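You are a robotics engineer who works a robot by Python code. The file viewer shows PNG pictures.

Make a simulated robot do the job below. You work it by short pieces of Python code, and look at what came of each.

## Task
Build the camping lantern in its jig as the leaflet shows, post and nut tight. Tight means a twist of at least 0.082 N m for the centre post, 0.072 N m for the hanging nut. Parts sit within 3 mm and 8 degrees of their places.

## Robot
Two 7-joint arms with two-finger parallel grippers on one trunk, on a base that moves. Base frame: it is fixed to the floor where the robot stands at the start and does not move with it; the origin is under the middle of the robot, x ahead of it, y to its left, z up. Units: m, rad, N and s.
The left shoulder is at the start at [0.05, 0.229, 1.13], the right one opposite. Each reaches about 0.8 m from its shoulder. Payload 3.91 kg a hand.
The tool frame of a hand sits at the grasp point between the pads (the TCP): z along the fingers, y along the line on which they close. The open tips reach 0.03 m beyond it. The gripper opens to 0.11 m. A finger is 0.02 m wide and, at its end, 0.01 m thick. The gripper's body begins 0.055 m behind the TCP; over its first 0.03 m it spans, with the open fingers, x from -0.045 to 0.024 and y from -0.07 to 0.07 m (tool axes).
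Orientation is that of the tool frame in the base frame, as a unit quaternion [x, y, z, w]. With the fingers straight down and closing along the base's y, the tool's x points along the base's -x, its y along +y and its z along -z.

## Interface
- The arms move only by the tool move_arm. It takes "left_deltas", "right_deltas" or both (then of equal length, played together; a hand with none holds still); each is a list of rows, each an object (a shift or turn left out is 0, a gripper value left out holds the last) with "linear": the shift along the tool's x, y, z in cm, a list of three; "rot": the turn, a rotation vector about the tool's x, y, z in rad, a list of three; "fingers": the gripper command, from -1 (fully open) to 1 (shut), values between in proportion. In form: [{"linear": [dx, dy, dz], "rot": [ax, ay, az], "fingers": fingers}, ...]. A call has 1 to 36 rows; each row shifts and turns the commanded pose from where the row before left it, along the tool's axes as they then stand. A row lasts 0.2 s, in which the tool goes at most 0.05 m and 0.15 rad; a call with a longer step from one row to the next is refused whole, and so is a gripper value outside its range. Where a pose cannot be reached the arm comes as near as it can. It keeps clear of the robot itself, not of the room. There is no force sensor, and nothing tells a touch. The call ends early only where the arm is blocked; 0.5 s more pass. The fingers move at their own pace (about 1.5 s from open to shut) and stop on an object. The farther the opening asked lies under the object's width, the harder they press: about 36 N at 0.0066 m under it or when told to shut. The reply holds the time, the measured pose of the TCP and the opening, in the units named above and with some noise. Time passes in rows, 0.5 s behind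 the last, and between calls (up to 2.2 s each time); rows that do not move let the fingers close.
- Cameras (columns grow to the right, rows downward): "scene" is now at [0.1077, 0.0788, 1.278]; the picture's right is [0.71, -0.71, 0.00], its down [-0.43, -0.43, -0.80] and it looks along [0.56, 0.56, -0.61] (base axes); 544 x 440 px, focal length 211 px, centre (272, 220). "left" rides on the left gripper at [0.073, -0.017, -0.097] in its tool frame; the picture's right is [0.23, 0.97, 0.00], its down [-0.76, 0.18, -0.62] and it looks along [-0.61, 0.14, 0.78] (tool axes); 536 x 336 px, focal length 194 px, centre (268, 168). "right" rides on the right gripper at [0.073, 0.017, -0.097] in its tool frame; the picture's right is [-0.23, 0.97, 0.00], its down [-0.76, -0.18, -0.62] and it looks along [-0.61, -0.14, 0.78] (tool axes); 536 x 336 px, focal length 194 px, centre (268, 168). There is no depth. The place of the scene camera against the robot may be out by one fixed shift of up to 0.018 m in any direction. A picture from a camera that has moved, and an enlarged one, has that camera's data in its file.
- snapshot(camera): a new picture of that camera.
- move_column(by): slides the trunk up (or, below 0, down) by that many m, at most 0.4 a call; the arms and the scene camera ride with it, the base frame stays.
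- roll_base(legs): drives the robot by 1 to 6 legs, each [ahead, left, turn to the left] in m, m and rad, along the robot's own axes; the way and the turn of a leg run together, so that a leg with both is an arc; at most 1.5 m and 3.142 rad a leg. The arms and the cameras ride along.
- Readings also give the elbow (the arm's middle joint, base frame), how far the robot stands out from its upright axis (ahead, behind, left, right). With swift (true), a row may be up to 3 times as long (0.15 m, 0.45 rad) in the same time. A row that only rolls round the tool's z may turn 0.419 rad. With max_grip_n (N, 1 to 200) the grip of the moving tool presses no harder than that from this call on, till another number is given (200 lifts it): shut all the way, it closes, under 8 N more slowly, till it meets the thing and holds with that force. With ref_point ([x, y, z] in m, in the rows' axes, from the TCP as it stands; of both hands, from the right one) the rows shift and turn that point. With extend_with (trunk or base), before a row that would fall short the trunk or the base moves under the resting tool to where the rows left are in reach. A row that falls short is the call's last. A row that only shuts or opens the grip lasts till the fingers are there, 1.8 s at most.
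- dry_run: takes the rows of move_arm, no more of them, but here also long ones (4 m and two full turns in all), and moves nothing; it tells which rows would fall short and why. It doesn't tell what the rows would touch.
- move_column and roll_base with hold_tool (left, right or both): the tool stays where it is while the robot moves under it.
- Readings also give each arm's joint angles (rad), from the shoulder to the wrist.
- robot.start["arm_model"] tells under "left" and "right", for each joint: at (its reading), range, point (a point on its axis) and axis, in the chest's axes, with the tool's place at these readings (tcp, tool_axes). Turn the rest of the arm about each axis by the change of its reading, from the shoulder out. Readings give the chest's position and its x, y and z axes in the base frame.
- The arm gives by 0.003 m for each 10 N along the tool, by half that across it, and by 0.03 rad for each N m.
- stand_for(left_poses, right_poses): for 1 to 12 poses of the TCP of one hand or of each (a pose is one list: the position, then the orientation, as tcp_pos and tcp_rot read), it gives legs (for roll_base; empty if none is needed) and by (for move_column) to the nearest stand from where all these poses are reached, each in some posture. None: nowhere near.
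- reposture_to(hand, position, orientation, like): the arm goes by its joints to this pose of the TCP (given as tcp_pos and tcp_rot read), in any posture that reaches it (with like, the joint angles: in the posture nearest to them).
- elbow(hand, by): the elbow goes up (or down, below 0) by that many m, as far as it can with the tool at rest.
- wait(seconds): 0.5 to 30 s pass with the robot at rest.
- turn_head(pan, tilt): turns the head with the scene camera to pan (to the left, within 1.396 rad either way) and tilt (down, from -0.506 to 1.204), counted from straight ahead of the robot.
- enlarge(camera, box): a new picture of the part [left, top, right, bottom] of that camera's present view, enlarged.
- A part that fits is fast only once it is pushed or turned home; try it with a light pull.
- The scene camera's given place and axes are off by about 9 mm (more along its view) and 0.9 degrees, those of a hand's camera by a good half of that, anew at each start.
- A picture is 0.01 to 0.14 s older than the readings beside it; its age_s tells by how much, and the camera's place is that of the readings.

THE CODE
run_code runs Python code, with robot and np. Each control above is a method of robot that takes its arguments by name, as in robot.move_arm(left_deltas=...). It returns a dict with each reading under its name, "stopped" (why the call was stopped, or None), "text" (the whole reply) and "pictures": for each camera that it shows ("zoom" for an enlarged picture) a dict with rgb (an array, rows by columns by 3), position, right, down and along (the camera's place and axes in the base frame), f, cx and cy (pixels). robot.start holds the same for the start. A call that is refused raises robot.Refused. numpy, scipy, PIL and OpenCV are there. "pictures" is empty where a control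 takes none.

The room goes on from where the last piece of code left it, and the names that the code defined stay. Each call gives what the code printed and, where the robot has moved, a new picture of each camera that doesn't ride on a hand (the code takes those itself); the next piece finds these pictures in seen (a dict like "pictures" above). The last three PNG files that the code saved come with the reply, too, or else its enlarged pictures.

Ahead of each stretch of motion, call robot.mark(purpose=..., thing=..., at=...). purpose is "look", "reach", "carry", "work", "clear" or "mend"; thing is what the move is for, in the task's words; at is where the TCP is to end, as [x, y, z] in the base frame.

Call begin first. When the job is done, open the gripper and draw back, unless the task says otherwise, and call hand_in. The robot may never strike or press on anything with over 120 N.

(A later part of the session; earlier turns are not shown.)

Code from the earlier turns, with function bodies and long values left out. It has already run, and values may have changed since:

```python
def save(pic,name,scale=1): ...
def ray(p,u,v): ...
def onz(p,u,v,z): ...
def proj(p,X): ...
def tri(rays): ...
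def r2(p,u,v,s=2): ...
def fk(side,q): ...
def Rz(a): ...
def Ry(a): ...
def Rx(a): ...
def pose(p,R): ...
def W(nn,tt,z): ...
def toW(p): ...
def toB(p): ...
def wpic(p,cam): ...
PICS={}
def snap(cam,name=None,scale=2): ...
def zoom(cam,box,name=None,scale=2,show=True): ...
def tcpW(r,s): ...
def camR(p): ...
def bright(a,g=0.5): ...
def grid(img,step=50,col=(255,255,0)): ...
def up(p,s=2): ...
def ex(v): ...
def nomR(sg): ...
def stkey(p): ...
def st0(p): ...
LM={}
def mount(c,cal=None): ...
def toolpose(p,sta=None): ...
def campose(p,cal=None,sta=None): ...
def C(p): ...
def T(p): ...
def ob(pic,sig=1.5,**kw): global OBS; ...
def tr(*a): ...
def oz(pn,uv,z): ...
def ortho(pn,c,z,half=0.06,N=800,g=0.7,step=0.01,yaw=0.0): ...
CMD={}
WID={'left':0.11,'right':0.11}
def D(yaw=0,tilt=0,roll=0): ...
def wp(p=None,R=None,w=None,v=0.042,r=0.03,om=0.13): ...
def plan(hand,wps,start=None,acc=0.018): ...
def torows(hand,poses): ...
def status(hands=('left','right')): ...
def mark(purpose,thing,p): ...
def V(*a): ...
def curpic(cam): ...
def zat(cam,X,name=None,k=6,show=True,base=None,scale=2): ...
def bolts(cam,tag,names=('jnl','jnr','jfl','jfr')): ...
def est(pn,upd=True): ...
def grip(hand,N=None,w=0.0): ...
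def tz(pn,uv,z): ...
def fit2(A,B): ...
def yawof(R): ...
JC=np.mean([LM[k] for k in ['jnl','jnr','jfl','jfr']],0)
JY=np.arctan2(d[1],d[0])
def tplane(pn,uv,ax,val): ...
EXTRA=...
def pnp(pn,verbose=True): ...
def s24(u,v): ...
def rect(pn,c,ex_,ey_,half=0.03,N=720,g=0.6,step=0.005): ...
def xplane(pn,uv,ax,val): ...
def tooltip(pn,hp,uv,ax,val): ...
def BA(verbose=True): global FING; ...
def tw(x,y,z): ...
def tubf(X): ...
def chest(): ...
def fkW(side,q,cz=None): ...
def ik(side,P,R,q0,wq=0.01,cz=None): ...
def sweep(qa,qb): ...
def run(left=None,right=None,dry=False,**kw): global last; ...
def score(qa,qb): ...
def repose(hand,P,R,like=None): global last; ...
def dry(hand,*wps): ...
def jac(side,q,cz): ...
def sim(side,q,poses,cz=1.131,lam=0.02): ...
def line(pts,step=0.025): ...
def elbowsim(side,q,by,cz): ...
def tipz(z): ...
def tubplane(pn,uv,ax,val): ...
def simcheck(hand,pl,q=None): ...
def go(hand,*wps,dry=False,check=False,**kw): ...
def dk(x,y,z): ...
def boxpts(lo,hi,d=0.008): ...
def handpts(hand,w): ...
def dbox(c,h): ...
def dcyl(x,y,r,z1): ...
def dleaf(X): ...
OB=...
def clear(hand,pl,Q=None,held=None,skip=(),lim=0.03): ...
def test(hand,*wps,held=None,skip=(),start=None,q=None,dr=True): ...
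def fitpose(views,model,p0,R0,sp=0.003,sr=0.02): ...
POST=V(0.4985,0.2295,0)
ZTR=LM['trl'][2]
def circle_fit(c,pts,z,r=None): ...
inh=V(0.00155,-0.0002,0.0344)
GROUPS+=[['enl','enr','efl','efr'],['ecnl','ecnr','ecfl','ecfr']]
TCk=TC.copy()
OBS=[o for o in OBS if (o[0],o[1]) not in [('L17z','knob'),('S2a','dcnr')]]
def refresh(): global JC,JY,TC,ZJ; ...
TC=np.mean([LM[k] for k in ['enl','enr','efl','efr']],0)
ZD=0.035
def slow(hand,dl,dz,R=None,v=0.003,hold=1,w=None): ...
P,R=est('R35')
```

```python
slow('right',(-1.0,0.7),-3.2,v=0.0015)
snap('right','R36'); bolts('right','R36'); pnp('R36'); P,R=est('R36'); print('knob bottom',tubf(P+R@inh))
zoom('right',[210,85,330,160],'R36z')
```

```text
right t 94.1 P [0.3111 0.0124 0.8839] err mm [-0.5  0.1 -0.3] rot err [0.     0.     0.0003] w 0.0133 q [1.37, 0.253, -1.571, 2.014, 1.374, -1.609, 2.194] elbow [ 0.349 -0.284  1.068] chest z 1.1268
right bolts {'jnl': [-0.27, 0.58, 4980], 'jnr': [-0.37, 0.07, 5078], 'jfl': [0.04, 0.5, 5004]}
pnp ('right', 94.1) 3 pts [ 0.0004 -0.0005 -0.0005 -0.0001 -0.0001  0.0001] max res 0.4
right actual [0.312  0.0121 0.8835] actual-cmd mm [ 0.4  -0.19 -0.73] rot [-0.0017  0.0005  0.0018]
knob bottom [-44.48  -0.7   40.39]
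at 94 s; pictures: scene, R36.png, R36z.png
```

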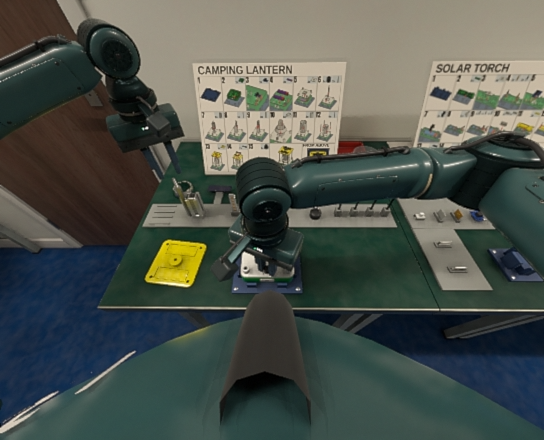

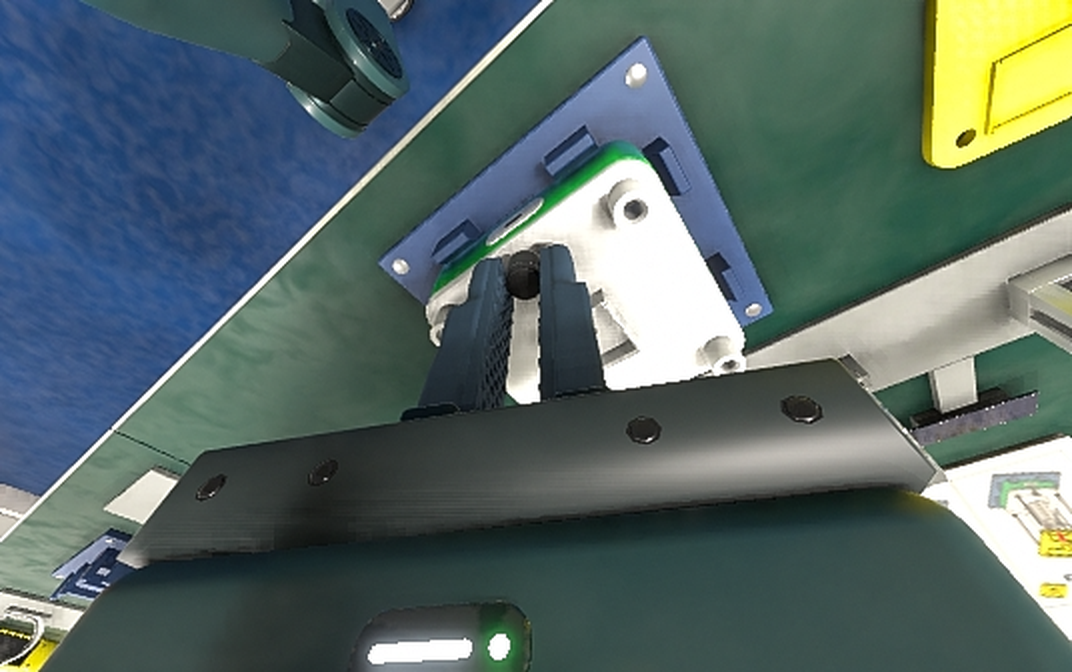

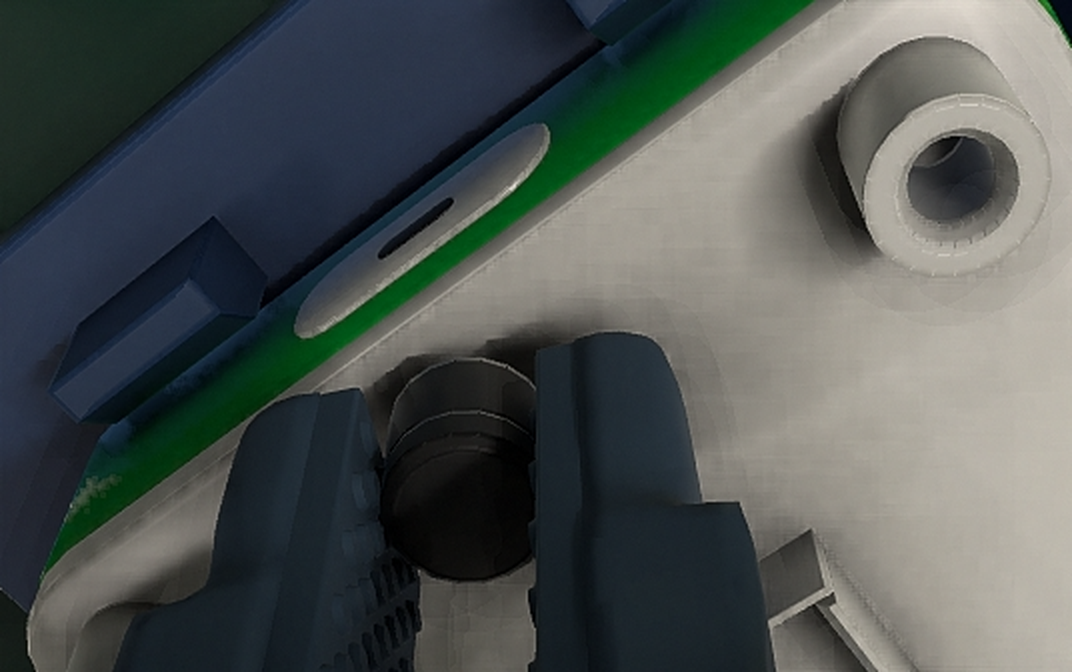

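```python
mark('work','black knob',CMD['right'][0]+V(0,0,-0.0055))
slow('right',(-0.5,0.4),-10.0,v=0.0025)
snap('right','R37'); bolts('right','R37'); pnp('R37'); P,R=est('R37'); print('knob bottom',tubf(P+R@inh))
zoom('right',[210,85,330,160],'R37z'); zat('scene',tw(-0.03,0,0.045),'S37z',k=8)
```

```text
right t 95.2 P [0.3118 0.0124 0.8778] err mm [ 0.7 -0.3  3.6] rot err [ 0.0028 -0.0035  0.0003] w 0.0133 q [1.36, 0.253, -1.583, 2.014, 1.353, -1.6, 2.196] elbow [ 0.348 -0.287  1.058] chest z 1.127
right bolts {'jnl': [0.31, 1.08, 4948], 'jnr': [0.41, 0.73, 5088], 'jfl': [0.76, 1.23, 5046]}
pnp ('right', 95.2) 3 pts [-0.0003 -0.001  -0.0004 -0.0002  0.0001 -0.0004] max res 0.4
right actual [0.3112 0.0123 0.8774] actual-cmd mm [ 0.11 -0.45  3.17] rot [ 0.0005 -0.0067  0.0026]
knob bottom [-45.02  -0.5   34.29]
at 95 s; pictures: scene, R37.png, R37z.png, S37z.png
```

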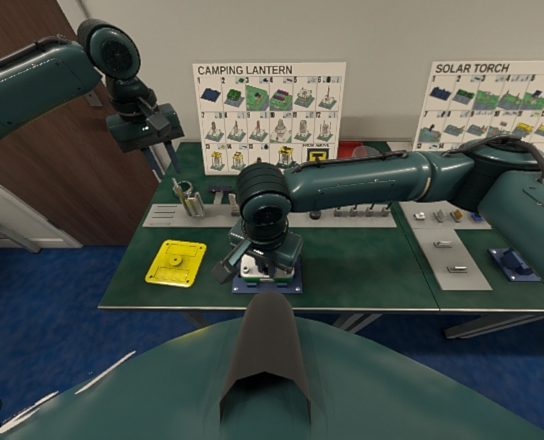

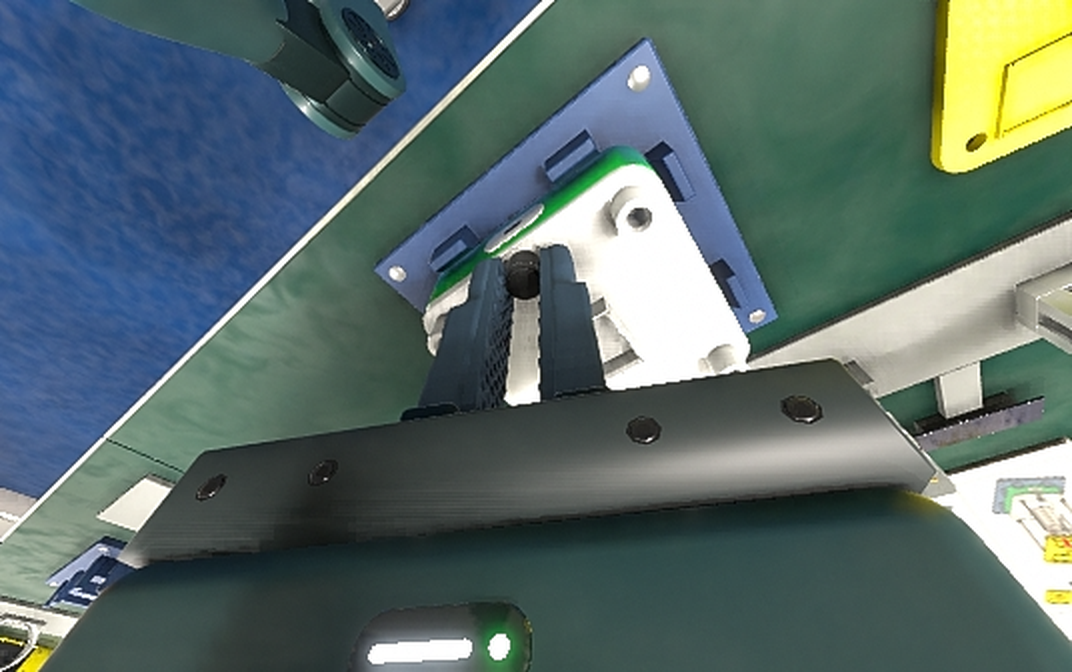

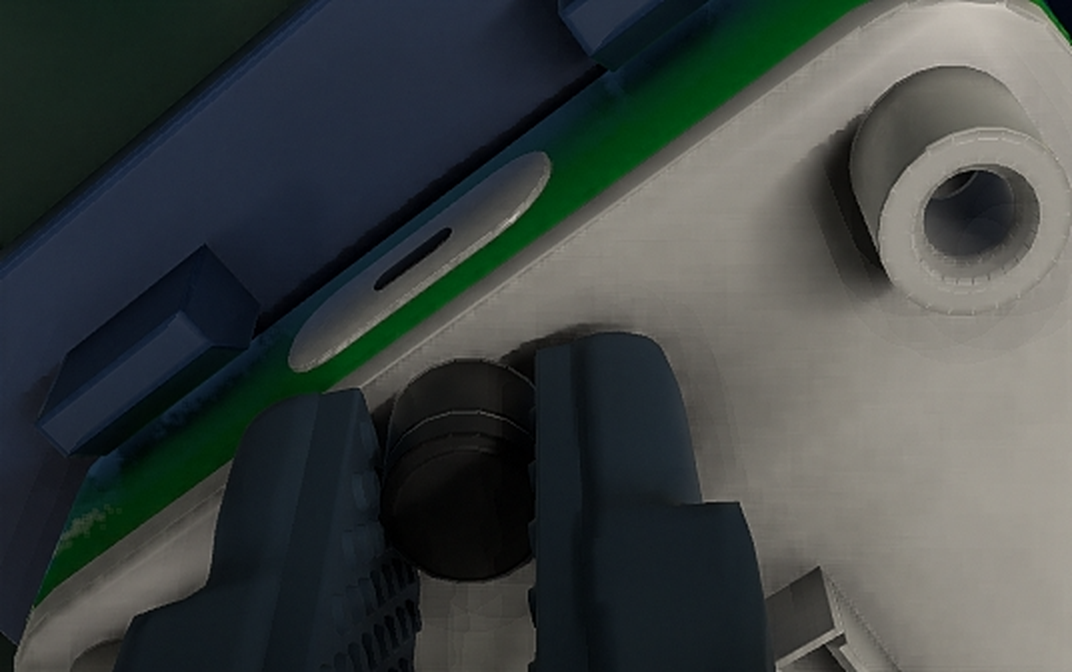

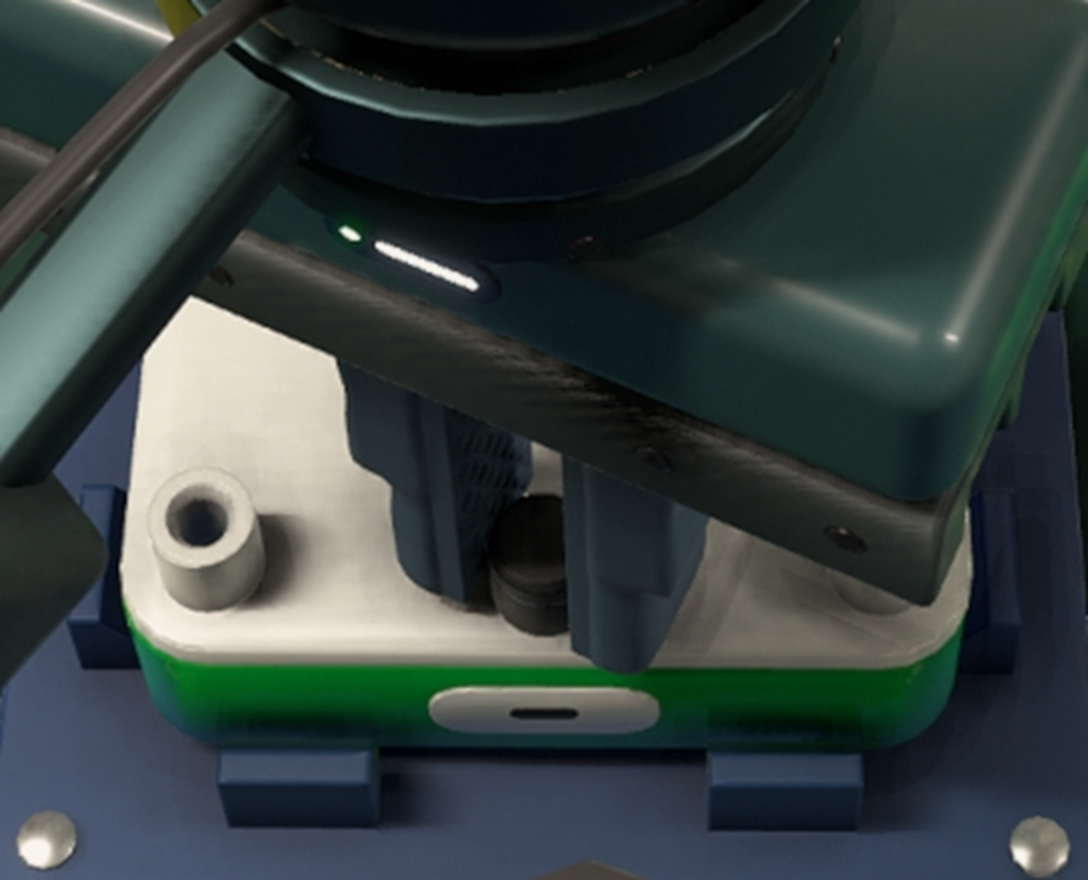

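```python
PARKR=V(0.40,-0.19,0.975); RPK=D(58,30)
p0,R0=CMD['right']
def release(hand,w,wps,up=0.002):
    p0,R0=CMD[hand]; p1=p0+V(0,0,up); WID[hand]=w
    return [(p1,R0,w),(p1,R0,w)]+plan(hand,wps,start=(p1,R0))
w1=[wp(p0+V(0,0,0.05),r=0.025,v=0.03),wp(PARKR,RPK,w=0.016)]
test('right',*w1)
mark('clear','black knob',PARKR)
run(right=release('right',0.021,w1,0.003))
snap('right','R38'); bolts('right','R38'); pnp('R38'); bolts('scene','S38'); zoom('scene',[224,228,314,301],'S38j'); pnp('S38j')
snap('left','L38'); zat('left',POST+V(0,-0.01,0.885),'L38z',k=3.5,show=False); zoom('scene',[155,165,230,226],'S38p',show=False)
print(PICS['L38z']['position']-PICS['L31z']['position'],PICS['L38z']['cx'],PICS['L31z']['cx'],PICS['L38z']['cy'],PICS['L31z']['cy'])
save(PICS['L38z'],'L38z.png',2)
```

```text
sim right end [ 1.43  1.22 -1.37  2.24  1.58 -1.13 -0.  ] max q2 1.22 margins [1.48 0.65 1.01 0.18 1.28 0.35 0.8 ] err 0.0 elbow [ 0.17 -0.51  1.11]
clearance mm: {'tub/fing': 4.3, 'stud/fing': 27.2}
15 rows: every row is in reach
right t 99.0 P [ 0.4003 -0.1899  0.9745] err mm [ 0.3  0.1 -0.5] rot err [ 0.0012 -0.0008 -0.0019] w 0.0152 q [1.41, 1.225, -1.347, 2.236, 1.574, -1.133, -0.005] elbow [ 0.174 -0.513  1.113] chest z 1.1269
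right bolts {'jnr': [-0.33, 1.53, 5957], 'jfr': [0.08, 1.42, 5319]}
pnp ('right', 99.0) 2 pts [ 0.0002 -0.0006 -0.0006 -0.0004 -0.0002  0.0001] max res 0.2
scene bolts {'jnl': [-0.1, -0.05, 5505], 'jnr': [-0.15, -0.12, 5369], 'jfl': [-0.18, -0.16, 5470], 'jfr': [-0.18, -0.22, 5525]}
pnp ('scene', 99.0) 4 pts [ 0.0001  0.0001 -0.      0.0001 -0.0001  0.0002] max res 0.2
[-0.0004 -0.0002 -0.0003] 304.8 304.8 381.5 381.5
at 99 s; pictures: scene, S38j.png, L38.png, L38z.png
```

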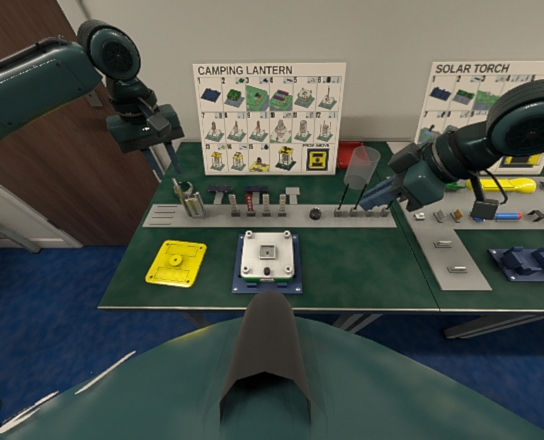

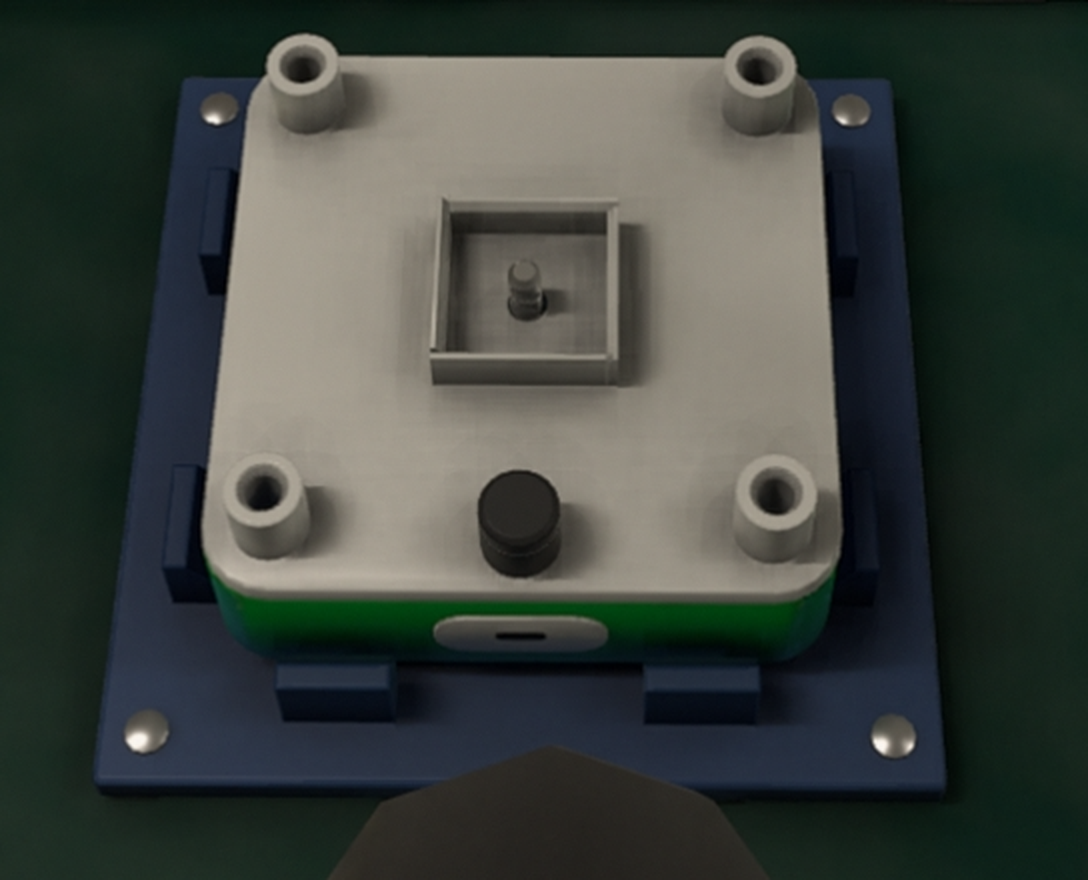

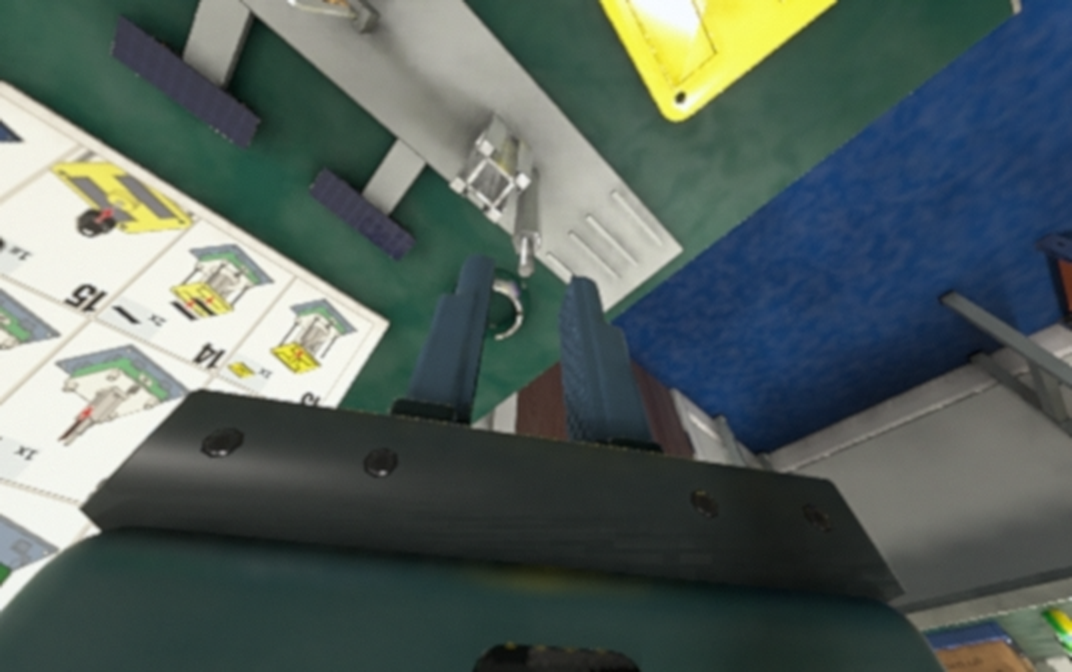

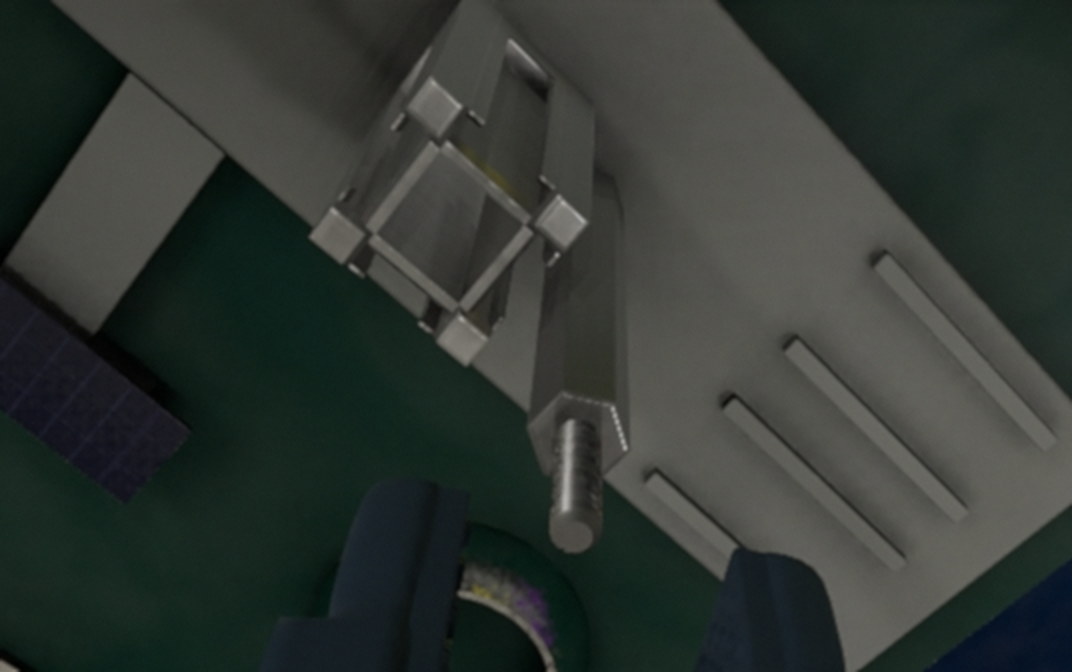

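```python
def newlm(name,*a):
    X,e=tr(*a); LM[name]=X
    for i in range(0,len(a),2): ob(a[i],1.8,**{name:a[i+1]})
    return X,e
ob('L38',1.2,trl=(682,249),cfl=(681,97),p1nl=(259,119),p1nr=(120,17),p1fl=(250,149)); pnp('L38z'); pnp('S31p')
print('tip',newlm('ptip','L38z',(573,535),'S31p',(273,210)))
for k,a,b in [('tnr',(434,109),(591,510)),('tnl',(561,223),(465,511)),('tfl',(462,338),(493,420)),('tfr',(338,237),(619,417))]: print(k,newlm(k,'L38z',a,'S31p',b))
GROUPS+=[['tnr','tnl','tfl','tfr']]
print('hex',[tr('L38z',a,'S31p',b) for a,b in [((613,404),(323,358)),((560,392),(361,347)),((528,428),(373,316)),((627,450),(288,342))]])
BA(False); refresh(); est('L38')
print([ (k,LM[k]) for k in ['ptip','tnr','tnl','tfl','tfr']])
TW0=np.mean([LM[k] for k in ['tnr','tnl','tfl','tfr']],0)
save(np.hstack([ortho('L38z',LM['ptip'],0.912,0.015,600,step=0.005),ortho('L38z',TW0,TW0[2],0.018,600,step=0.002)]),'a.png')
save(np.hstack([ortho('L15t',TW0,TW0[2],0.018,720,step=0.002),ortho('S31p',TW0,TW0[2],0.018,720,step=0.002)]),'b.png')
```

```text
pnp ('left', 99.0) 5 pts [-0.0006 -0.0001  0.0007  0.0001  0.0001 -0.0013] max res 2.7
pnp ('scene', 85.2) 12 pts [ 0.      0.0001 -0.     -0.0001 -0.0001  0.0002] max res 0.7
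tip (array([0.4973, 0.2271, 0.9344]), 0.09)
tnr (array([0.4866, 0.1909, 0.877 ]), 0.28)
tnl (array([0.4863, 0.2128, 0.877 ]), 0.14)
tfl (array([0.5086, 0.2134, 0.8767]), 0.12)
tfr (array([0.5091, 0.1913, 0.8768]), 0.15)
hex [(array([0.4909, 0.2271, 0.9084]), 0.17), (array([0.4944, 0.2216, 0.9077]), 0.26), (array([0.5007, 0.2213, 0.9086]), 0.04), (array([0.4938, 0.2328, 0.9094]), 0.25)]
big ('L38', 'p1fl') [-2.9013  1.3896]
JC [0.3551 0.0139 0.8089] -0.49
left actual [0.4968 0.2287 0.9774] actual-cmd mm [-1.71 -0.82 -0.62] rot [ 0.002  -0.0018 -0.0006]
[('ptip', array([0.4971, 0.2271, 0.9348])), ('tnr', array([0.4867, 0.1911, 0.8771])), ('tnl', array([0.4863, 0.2131, 0.8771])), ('tfl', array([0.5085, 0.2135, 0.8771])), ('tfr', array([0.5091, 0.1914, 0.8771]))]
at 99 s; pictures: a.png, b.png
```

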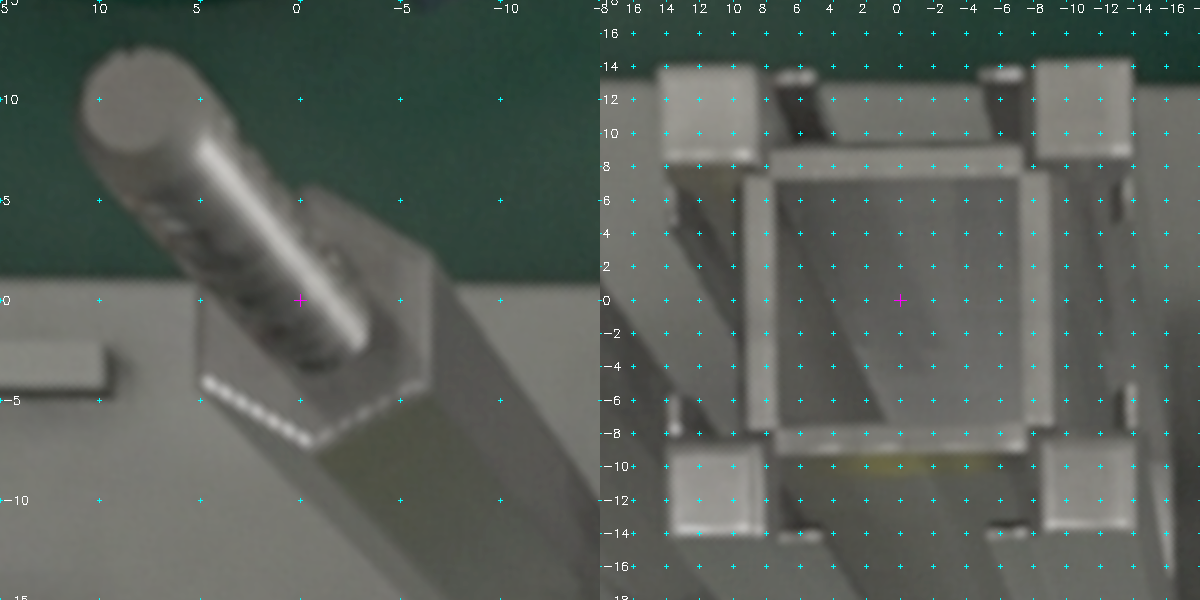

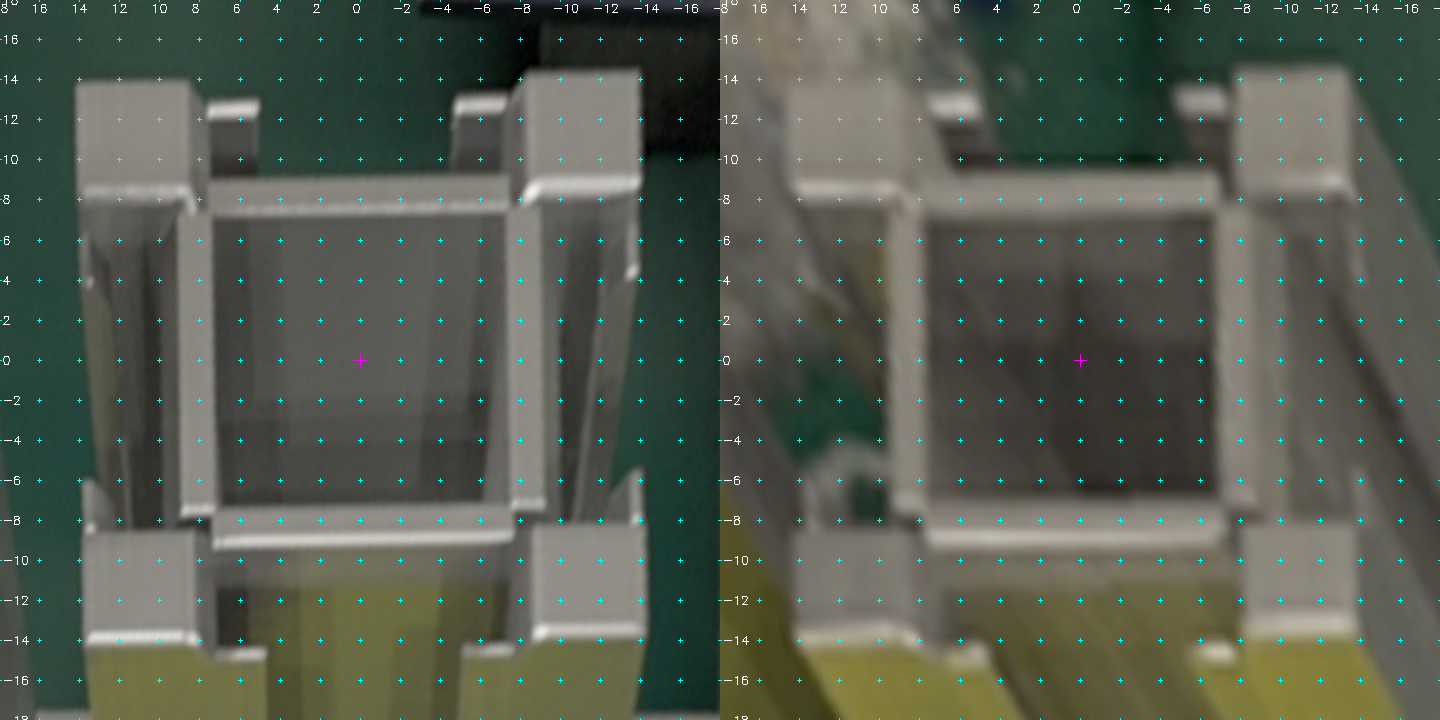

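```python
POST=V(0.4971,0.2271,0); OB['post']=dcyl(0.4971,0.2271,0.0064,0.935); OB['tower']=dbox((0.4977,0.2023,0.841),(0.014,0.014,0.036))
w1=[wp(POST+V(0.0003,0,0.95),D(58),v=0.02,r=0.01),wp(POST+V(0.0003,0,0.9125),D(60),w=0.022,v=0.01)]
test('left',*w1)
mark('reach','centre post',POST+V(0,0,0.9125))
go('left',*w1)
snap('left','L39'); zoom('left',[190,70,350,200],'L39z'); est('L39',False);
print(proj(C('L39z'),np.array([LM['ptip'],LM['tnr']]))*2, tz('L39z',proj(C('L39z'),LM['ptip'])*2,0.9125-0.9348))
```

```text
sim left end [ 1.38  0.78 -1.37  1.63  1.44 -1.64  1.87] max q2 0.78 margins [1.49 1.18 1.19 0.88 1.35 0.26 1.13] err 0.0 elbow [0.28 0.43 1.09]
clearance mm: {'post/fing': 4.3, 'tower/fing': 5.5}
8 rows: every row is in reach
left t 101.0 P [0.4966 0.227  0.9134] err mm [-0.8 -0.1  0.9] rot err [ 0.0032  0.0032 -0.0047] w 0.0228 q [1.37, 0.775, -1.374, 1.621, 1.431, -1.639, 1.871] elbow [0.28  0.435 1.088] chest z 1.1297
left actual [0.4969 0.2265 0.9125] actual-cmd mm [-0.5  -0.56  0.04] rot [ 0.0036  0.0034 -0.003 ]
[[498.2272 649.3717]
 [496.8065 115.1923]] [-0.0007  0.0002 -0.0223]
at 101 s; pictures: scene, L39.png, L39z.png
```

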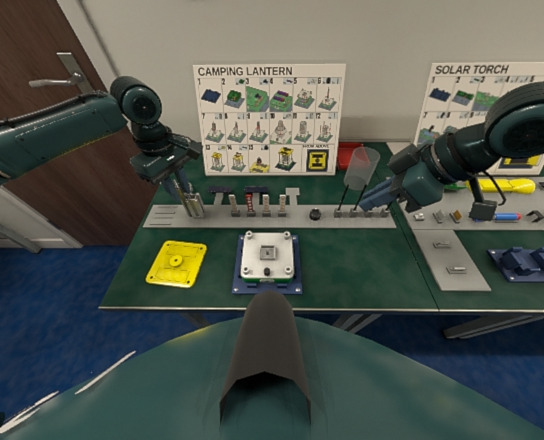

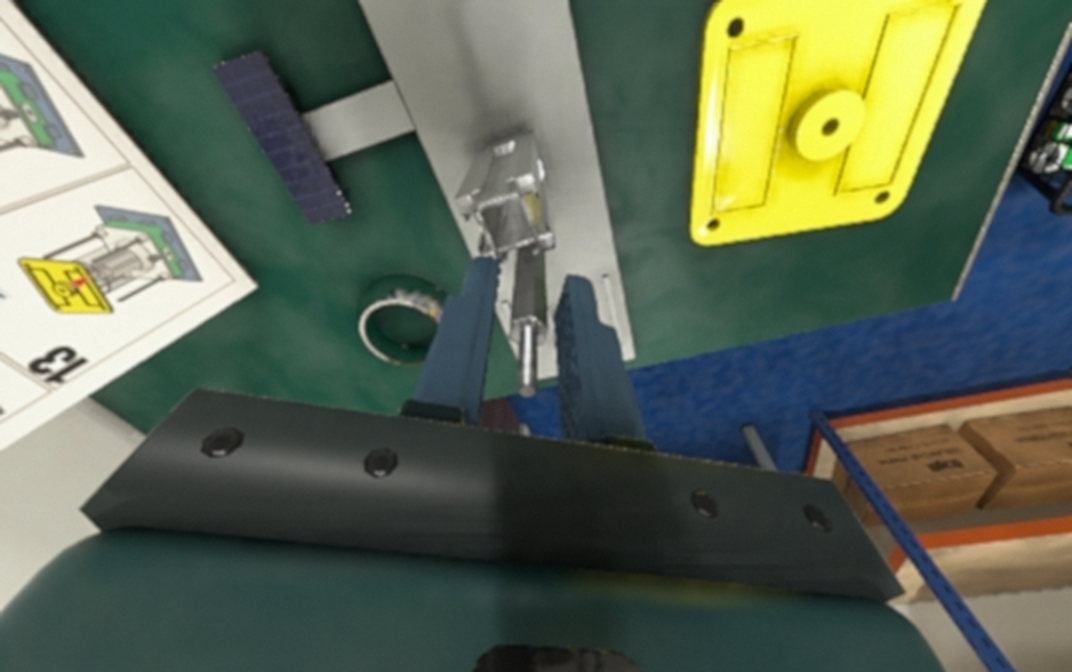

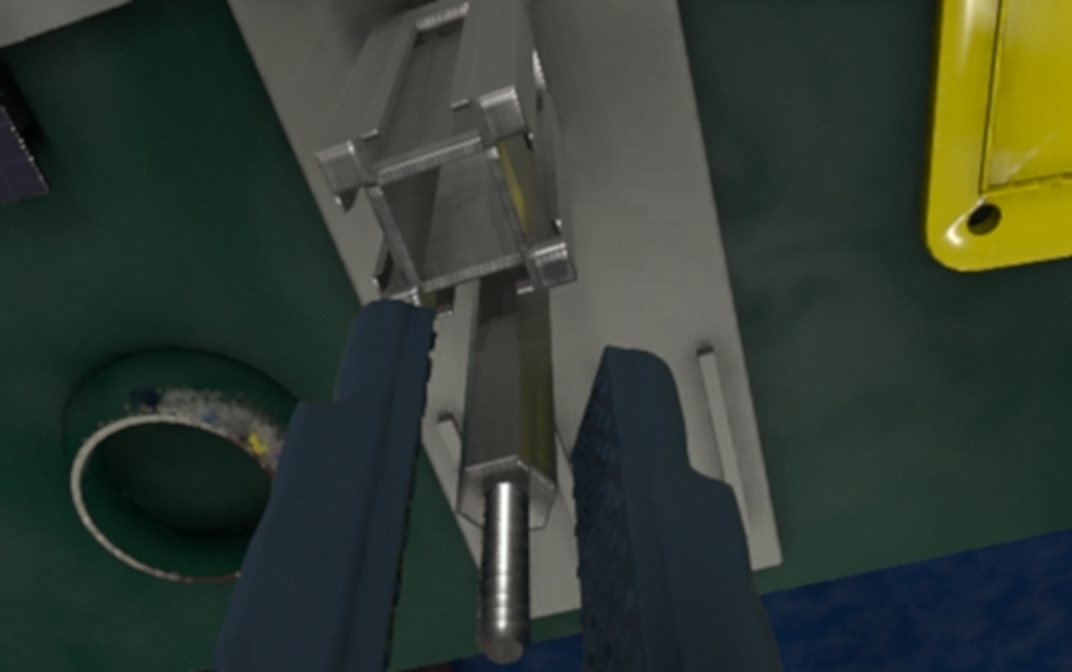

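```python
zoom('left',[330,0,510,130],'L39c',show=False); zoom('left',[90,15,215,120],'L39p',show=False); zoom('left',[165,125,245,195],'L39r',show=False)
grip('left',18)
snap('left','L40'); zoom('left',[215,115,315,205],'L40z')
ob('L40',1.2,cc=(830,127),cfr=(736,27),cnl=(881,198),cfl=(713,224)); pnp('L40'); P,R=est('L40',False)
ST=oz('S38j',(523.5,271),ZJ+0.0472); print('stud',ST,tubf(ST))
hov=V(ST[0],ST[1],P[2]-ZTR+ZJ+0.0472)
print(hov)
held=boxpts((-0.006,-0.006,0.03),(0.006,0.006,0.108),0.006)
p0=CMD['left'][0]
w2=[wp(V(p0[0],p0[1]+0.001,0.935),v=0.015,r=0.01),wp(V(p0[0]-0.004,p0[1]+0.004,1.005),r=0.02,v=0.035),wp(hov+V(0.02,0.03,0.04),D(75),r=0.03),wp(hov+V(0,0,0.018),v=0.015,r=0.004),wp(hov+V(0,0,0.006),v=0.005)]
q,st=test('left',*w2,held=held,skip=('post',))
for yaw_end in [-105,-165,-225,-250]:
    ws=w2+[wp(hov,D(y_),om=0.14) for y_ in np.linspace(75,yaw_end,5)[1:]]
    pl=plan('left',ws); print(yaw_end,robot.dry_run(left_deltas=torows('left',pl[::-3][::-1]))['text'][:250])
```

```text
left t 102.1 P [0.4966 0.2269 0.9134] err mm [-0.8 -0.2  0.9] rot err [ 0.0032  0.0032 -0.0047] w 0.0115 q [1.37, 0.775, -1.374, 1.621, 1.431, -1.639, 1.871] elbow [0.28  0.435 1.088] chest z 1.1297
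pnp ('left', 102.1) 4 pts [-0.      0.0003  0.0004  0.0001  0.0002  0.0002] max res 0.8
left actual [0.4968 0.2267 0.9129] actual-cmd mm [-0.56 -0.39  0.42] rot [ 0.004   0.0035 -0.0032]
stud [0.3552 0.0134 0.8561] [ 0.19  0.53 47.38]
[0.3552 0.0134 0.964 ]
sim left end [ 1.48  0.32 -1.38  1.95  1.55 -1.75  2.93] max q2 0.79 margins [1.44 0.72 1.18 0.56 1.24 0.19 0.07] err 0.0 elbow [0.35 0.31 1.11]
clearance mm: {'tower/fing': 8.9, 'tower/held': 2.8, 'stud/held': 5.0, 'tub/held': 18.0}
15 rows: every row is in reach
-105 every row is in reach
-165 every row is in reach
-225 every row is in reach
-250 every row is in reach
at 102 s; pictures: scene, L40.png, L40z.png
```

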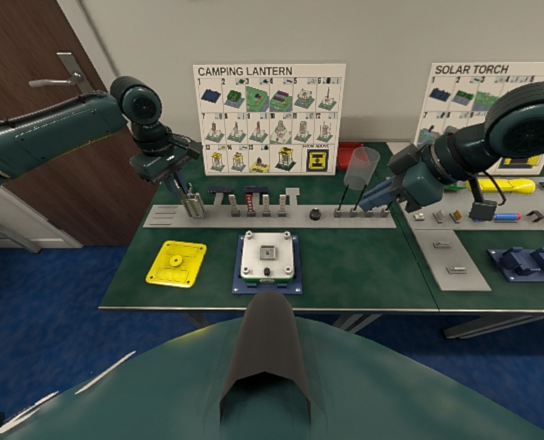

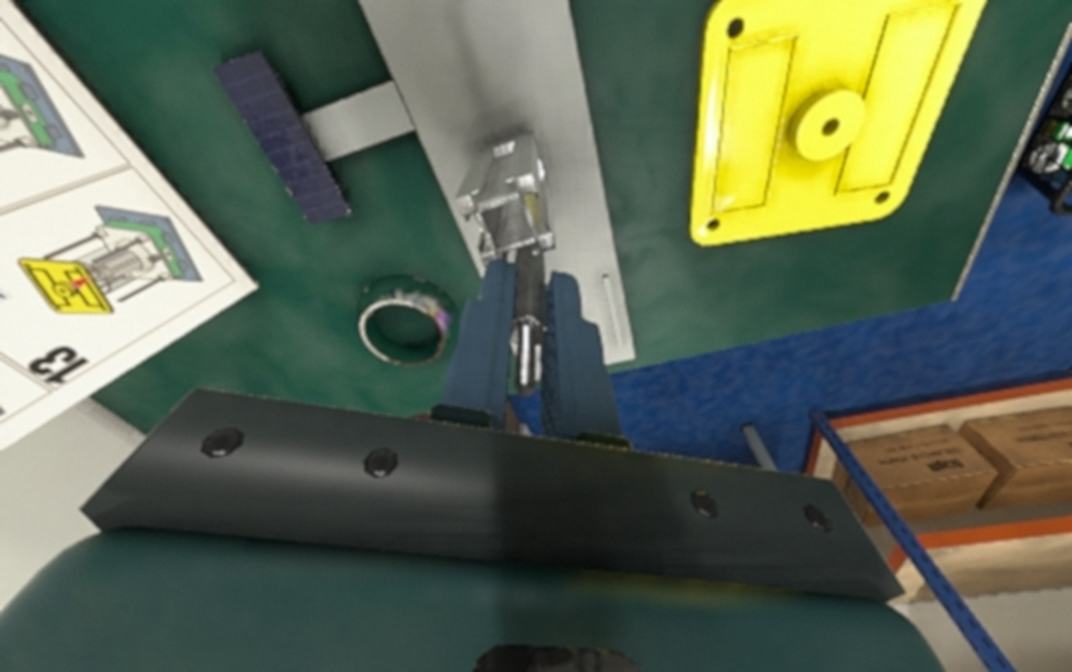

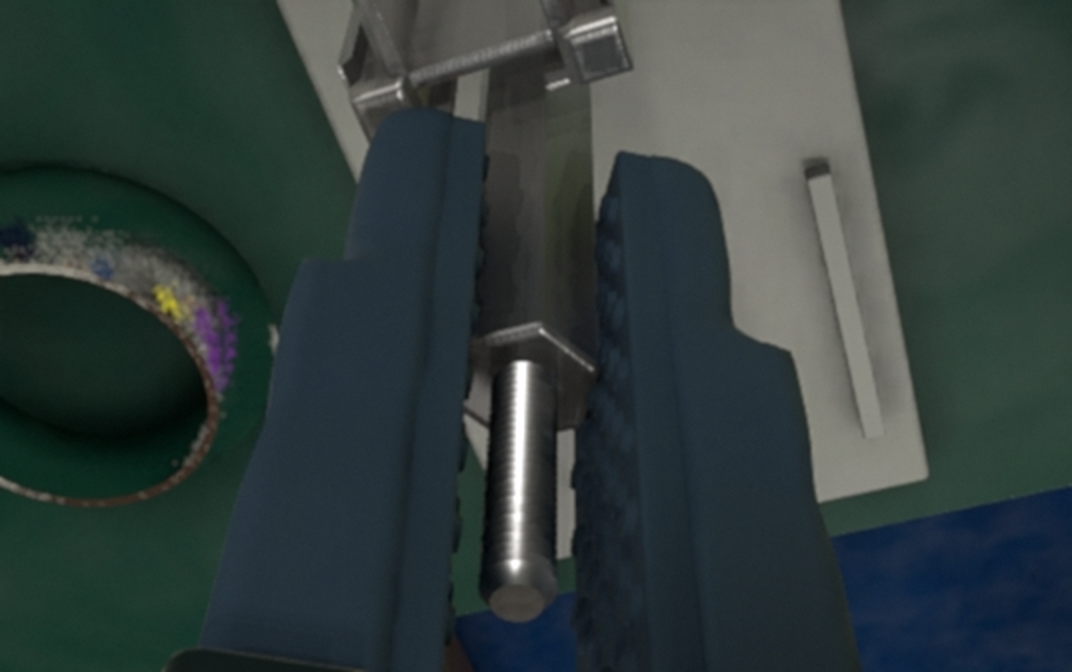

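```python
w2=[wp(V(p0[0],p0[1]+0.0005,0.93),v=0.012,r=0.006),wp(V(p0[0]-0.004,p0[1]+0.008,1.012),r=0.015,v=0.035),wp(hov+V(0.02,0.03,0.04),D(68),r=0.03),wp(hov+V(0,0,0.018),v=0.015,r=0.004),wp(hov+V(0,0,0.005),v=0.005)]
q,st=test('left',*w2,held=held,skip=('post',))
mark('carry','centre post',hov)
run(left=(lambda pl:pl+[pl[-1]])(plan('left',w2)))
snap('left','L41'); bolts('left','L41'); pnp('L41'); zoom('left',[200,60,340,200],'L41z',show=False); bolts('right','R41'); zat('right',tw(0,0,0.06),'R41z',k=5); pnp('R41z'); bolts('scene','S41'); zat('scene',tw(0,0,0.06),'S41z',k=8); pnp('S41z'); save(PICS['L41z'],'L41z.png',2)
```

```text
sim left end [ 1.48  0.33 -1.39  1.95  1.55 -1.75  2.8 ] max q2 0.79 margins [1.43 0.72 1.18 0.56 1.24 0.18 0.2 ] err 0.0 elbow [0.35 0.31 1.11]
clearance mm: {'tower/fing': 8.3, 'tower/held': 2.7, 'stud/held': 4.0, 'tub/held': 17.0}
16 rows: every row is in reach
left t 105.6 P [0.3552 0.0127 0.9681] err mm [-0.  -0.7 -0.9] rot err [-0.0011 -0.0026 -0.    ] w 0.0114 q [1.531, 0.328, -1.454, 1.951, 1.573, -1.682, 2.806] elbow [0.35  0.312 1.125] chest z 1.135
left bolts {'jnl': [1.61, -1.06, 5361], 'jnr': [1.59, -0.54, 4912], 'jfr': [1.15, -0.61, 5146]}
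pnp ('left', 105.6) 3 pts [-0.0013  0.0005  0.0006  0.0002  0.0005  0.0001] max res 0.3
right bolts {'jnl': [-1.08, 3.4, 3636], 'jnr': [-0.31, 1.23, 6206], 'jfr': [0.16, 1.24, 5291]}
pnp ('right', 105.6) 3 pts [ 0.0001 -0.0002 -0.001  -0.001  -0.0005 -0.0007] max res 1.8
scene bolts {'jnl': [0.02, -0.15, 5464], 'jnr': [-0.11, -0.1, 5342], 'jfl': [-0.12, -0.15, 5633], 'jfr': [-0.14, -0.2, 5634]}
pnp ('scene', 105.6) 4 pts [ 0.      0.0001  0.0001  0.0001 -0.0001  0.0002] max res 0.2
at 106 s; pictures: scene, R41z.png, S41z.png, L41z.png
```

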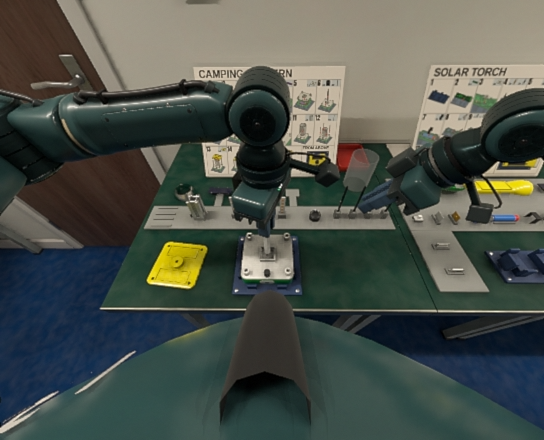

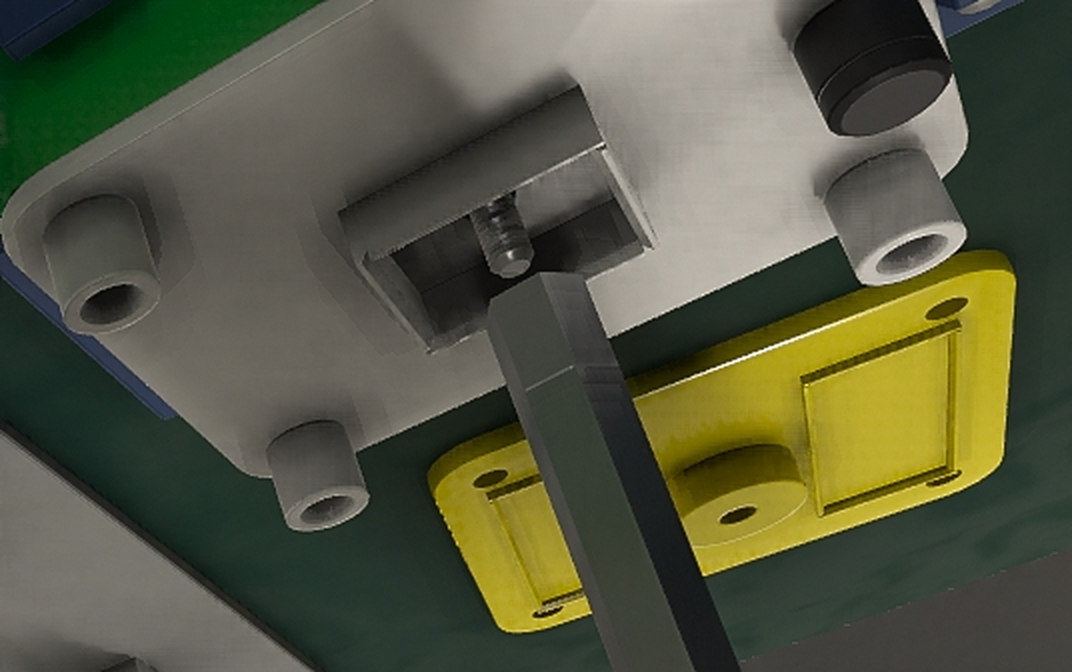

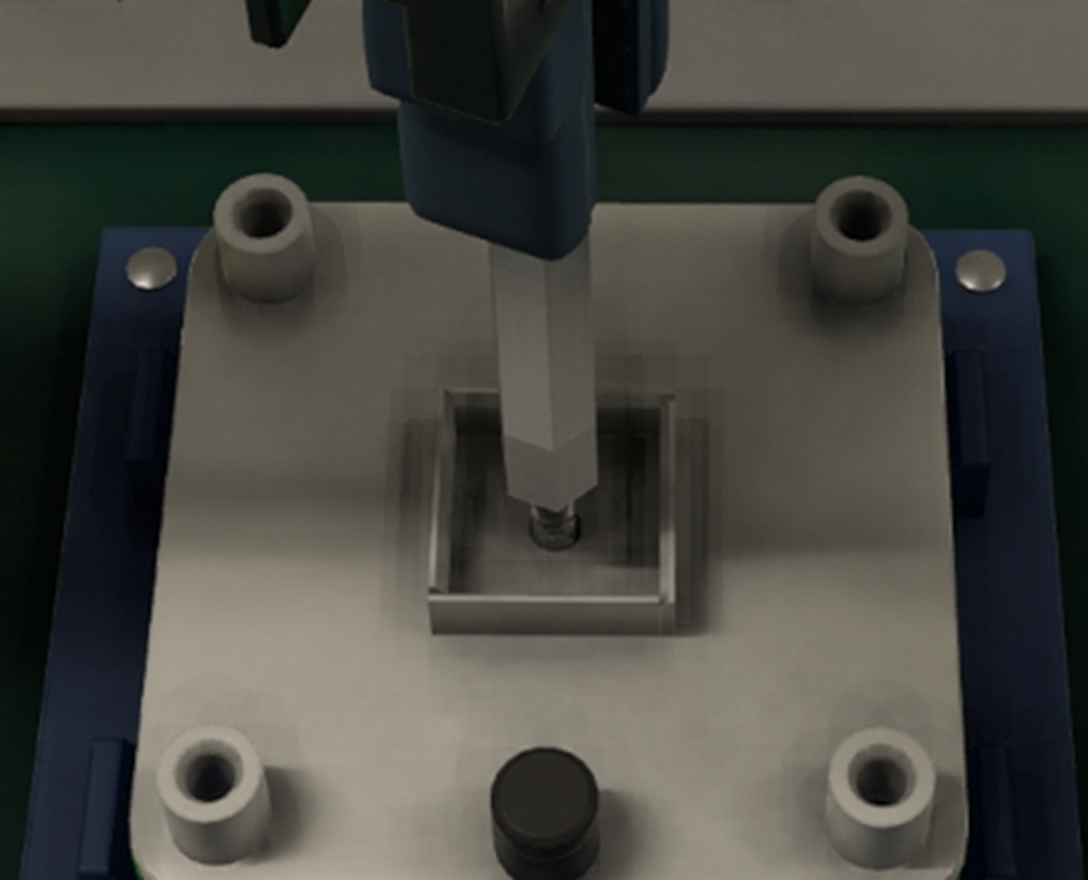

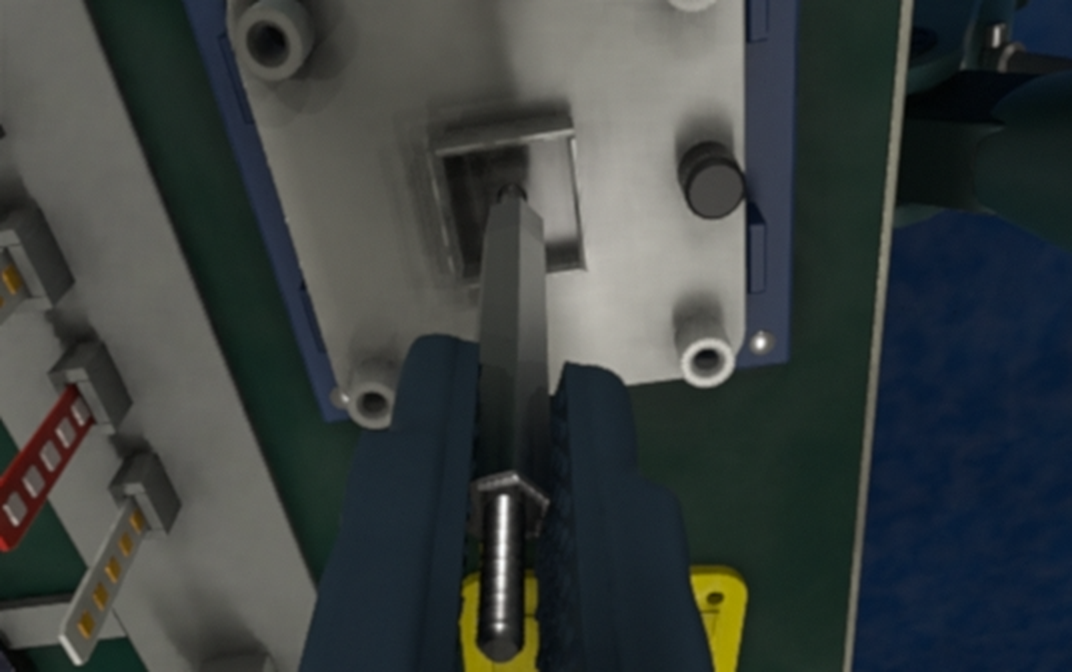

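```python
OBS=[o for o in OBS if o[0]!='R41_jnl' and (o[0],o[1])!=('L38','p1fl')]
for k in ['nl','nr','fl','fr']: LM['f'+k]=LM['e'+k].copy()
LM['fstud']=ST.copy(); LM['fknob']=tw(-0.0455,0,0.049)
ob('S41z',1.8,fnl=(210,774),fnr=(883,777),ffl=(260,212),ffr=(861,215),fknob=(544,797))
ob('S38j',1.5,fnl=(263,489.5),fnr=(776,492),ffl=(301.5,66),ffr=(760,68),fknob=(518.5,507),fstud=(523.5,271))
ob('R41z',2,ffr=(111,302),ffl=(328,509),fnl=(913,253),fstud=(514,266),fknob=(892,100),cc=(738,515),cnr=(946,308),cfr=(490,479))
ob('L41z',2,ffr=(268,43),fnl=(706,361),fknob=(716,189),led1=(87,626),led2=(15,507))
GROUPS+=[['fnl','fnr','ffl','ffr']]
BA(False); refresh(); TC=np.mean([LM[k] for k in ['fnl','fnr','ffl','ffr']],0); TC[2]=ZJ; print(TC)
print({k:tubf(LM[k]) for k in ['fnl','fnr','ffl','ffr','fstud','fknob']})
P,R=est('L41')
HX={a:0.0067*V(np.cos(np.radians(a)),np.sin(np.radians(a)),0) for a in range(-180,180,60)}
views=[(C('S41z'),{60:(509,493),120:(557,512),-180:(598,485)}),(C('R41z'),{-180:(540,271),-120:(489,299),120:(583,274)})]
pb,Rb=fitpose(views,HX,P+R@V(0,0,0.108),Rz(np.radians(68)),sr=0.01); print('foot',tubf(pb),'by hand',tubf(P+R@V(0,0,0.108)),'in hand',R.T@(pb-P), 'tcp',tubf(P))
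```

```text
JC [0.3551 0.0138 0.8089] -0.49
[0.3553 0.0129 0.8089]
{'fnl': array([-42.96,  42.83,  48.97]), 'fnr': array([-42.95, -42.84,  48.96]), 'ffl': array([43.06, 43.08, 48.96]), 'ffr': array([ 42.85, -43.07,  48.94]), 'fstud': array([ 0.1 ,  0.38, 46.78]), 'fknob': array([-45.99,   0.06,  49.22])}
left actual [0.354  0.0127 0.9686] actual-cmd mm [-1.2  -0.73 -0.41] rot [-0.0004 -0.0028 -0.0001]
fit max res 1.5 shift [0.29 0.54 1.42] rot [ 0.003   0.002  -0.0036]
foot [-0.71  0.23 53.19] by hand [-1.   -0.31 51.77] in hand [-0.0006 -0.0001  0.1066] tcp [ -1.3   -0.27 159.77]
at 106 s; pictures: none, as the robot has not moved
```

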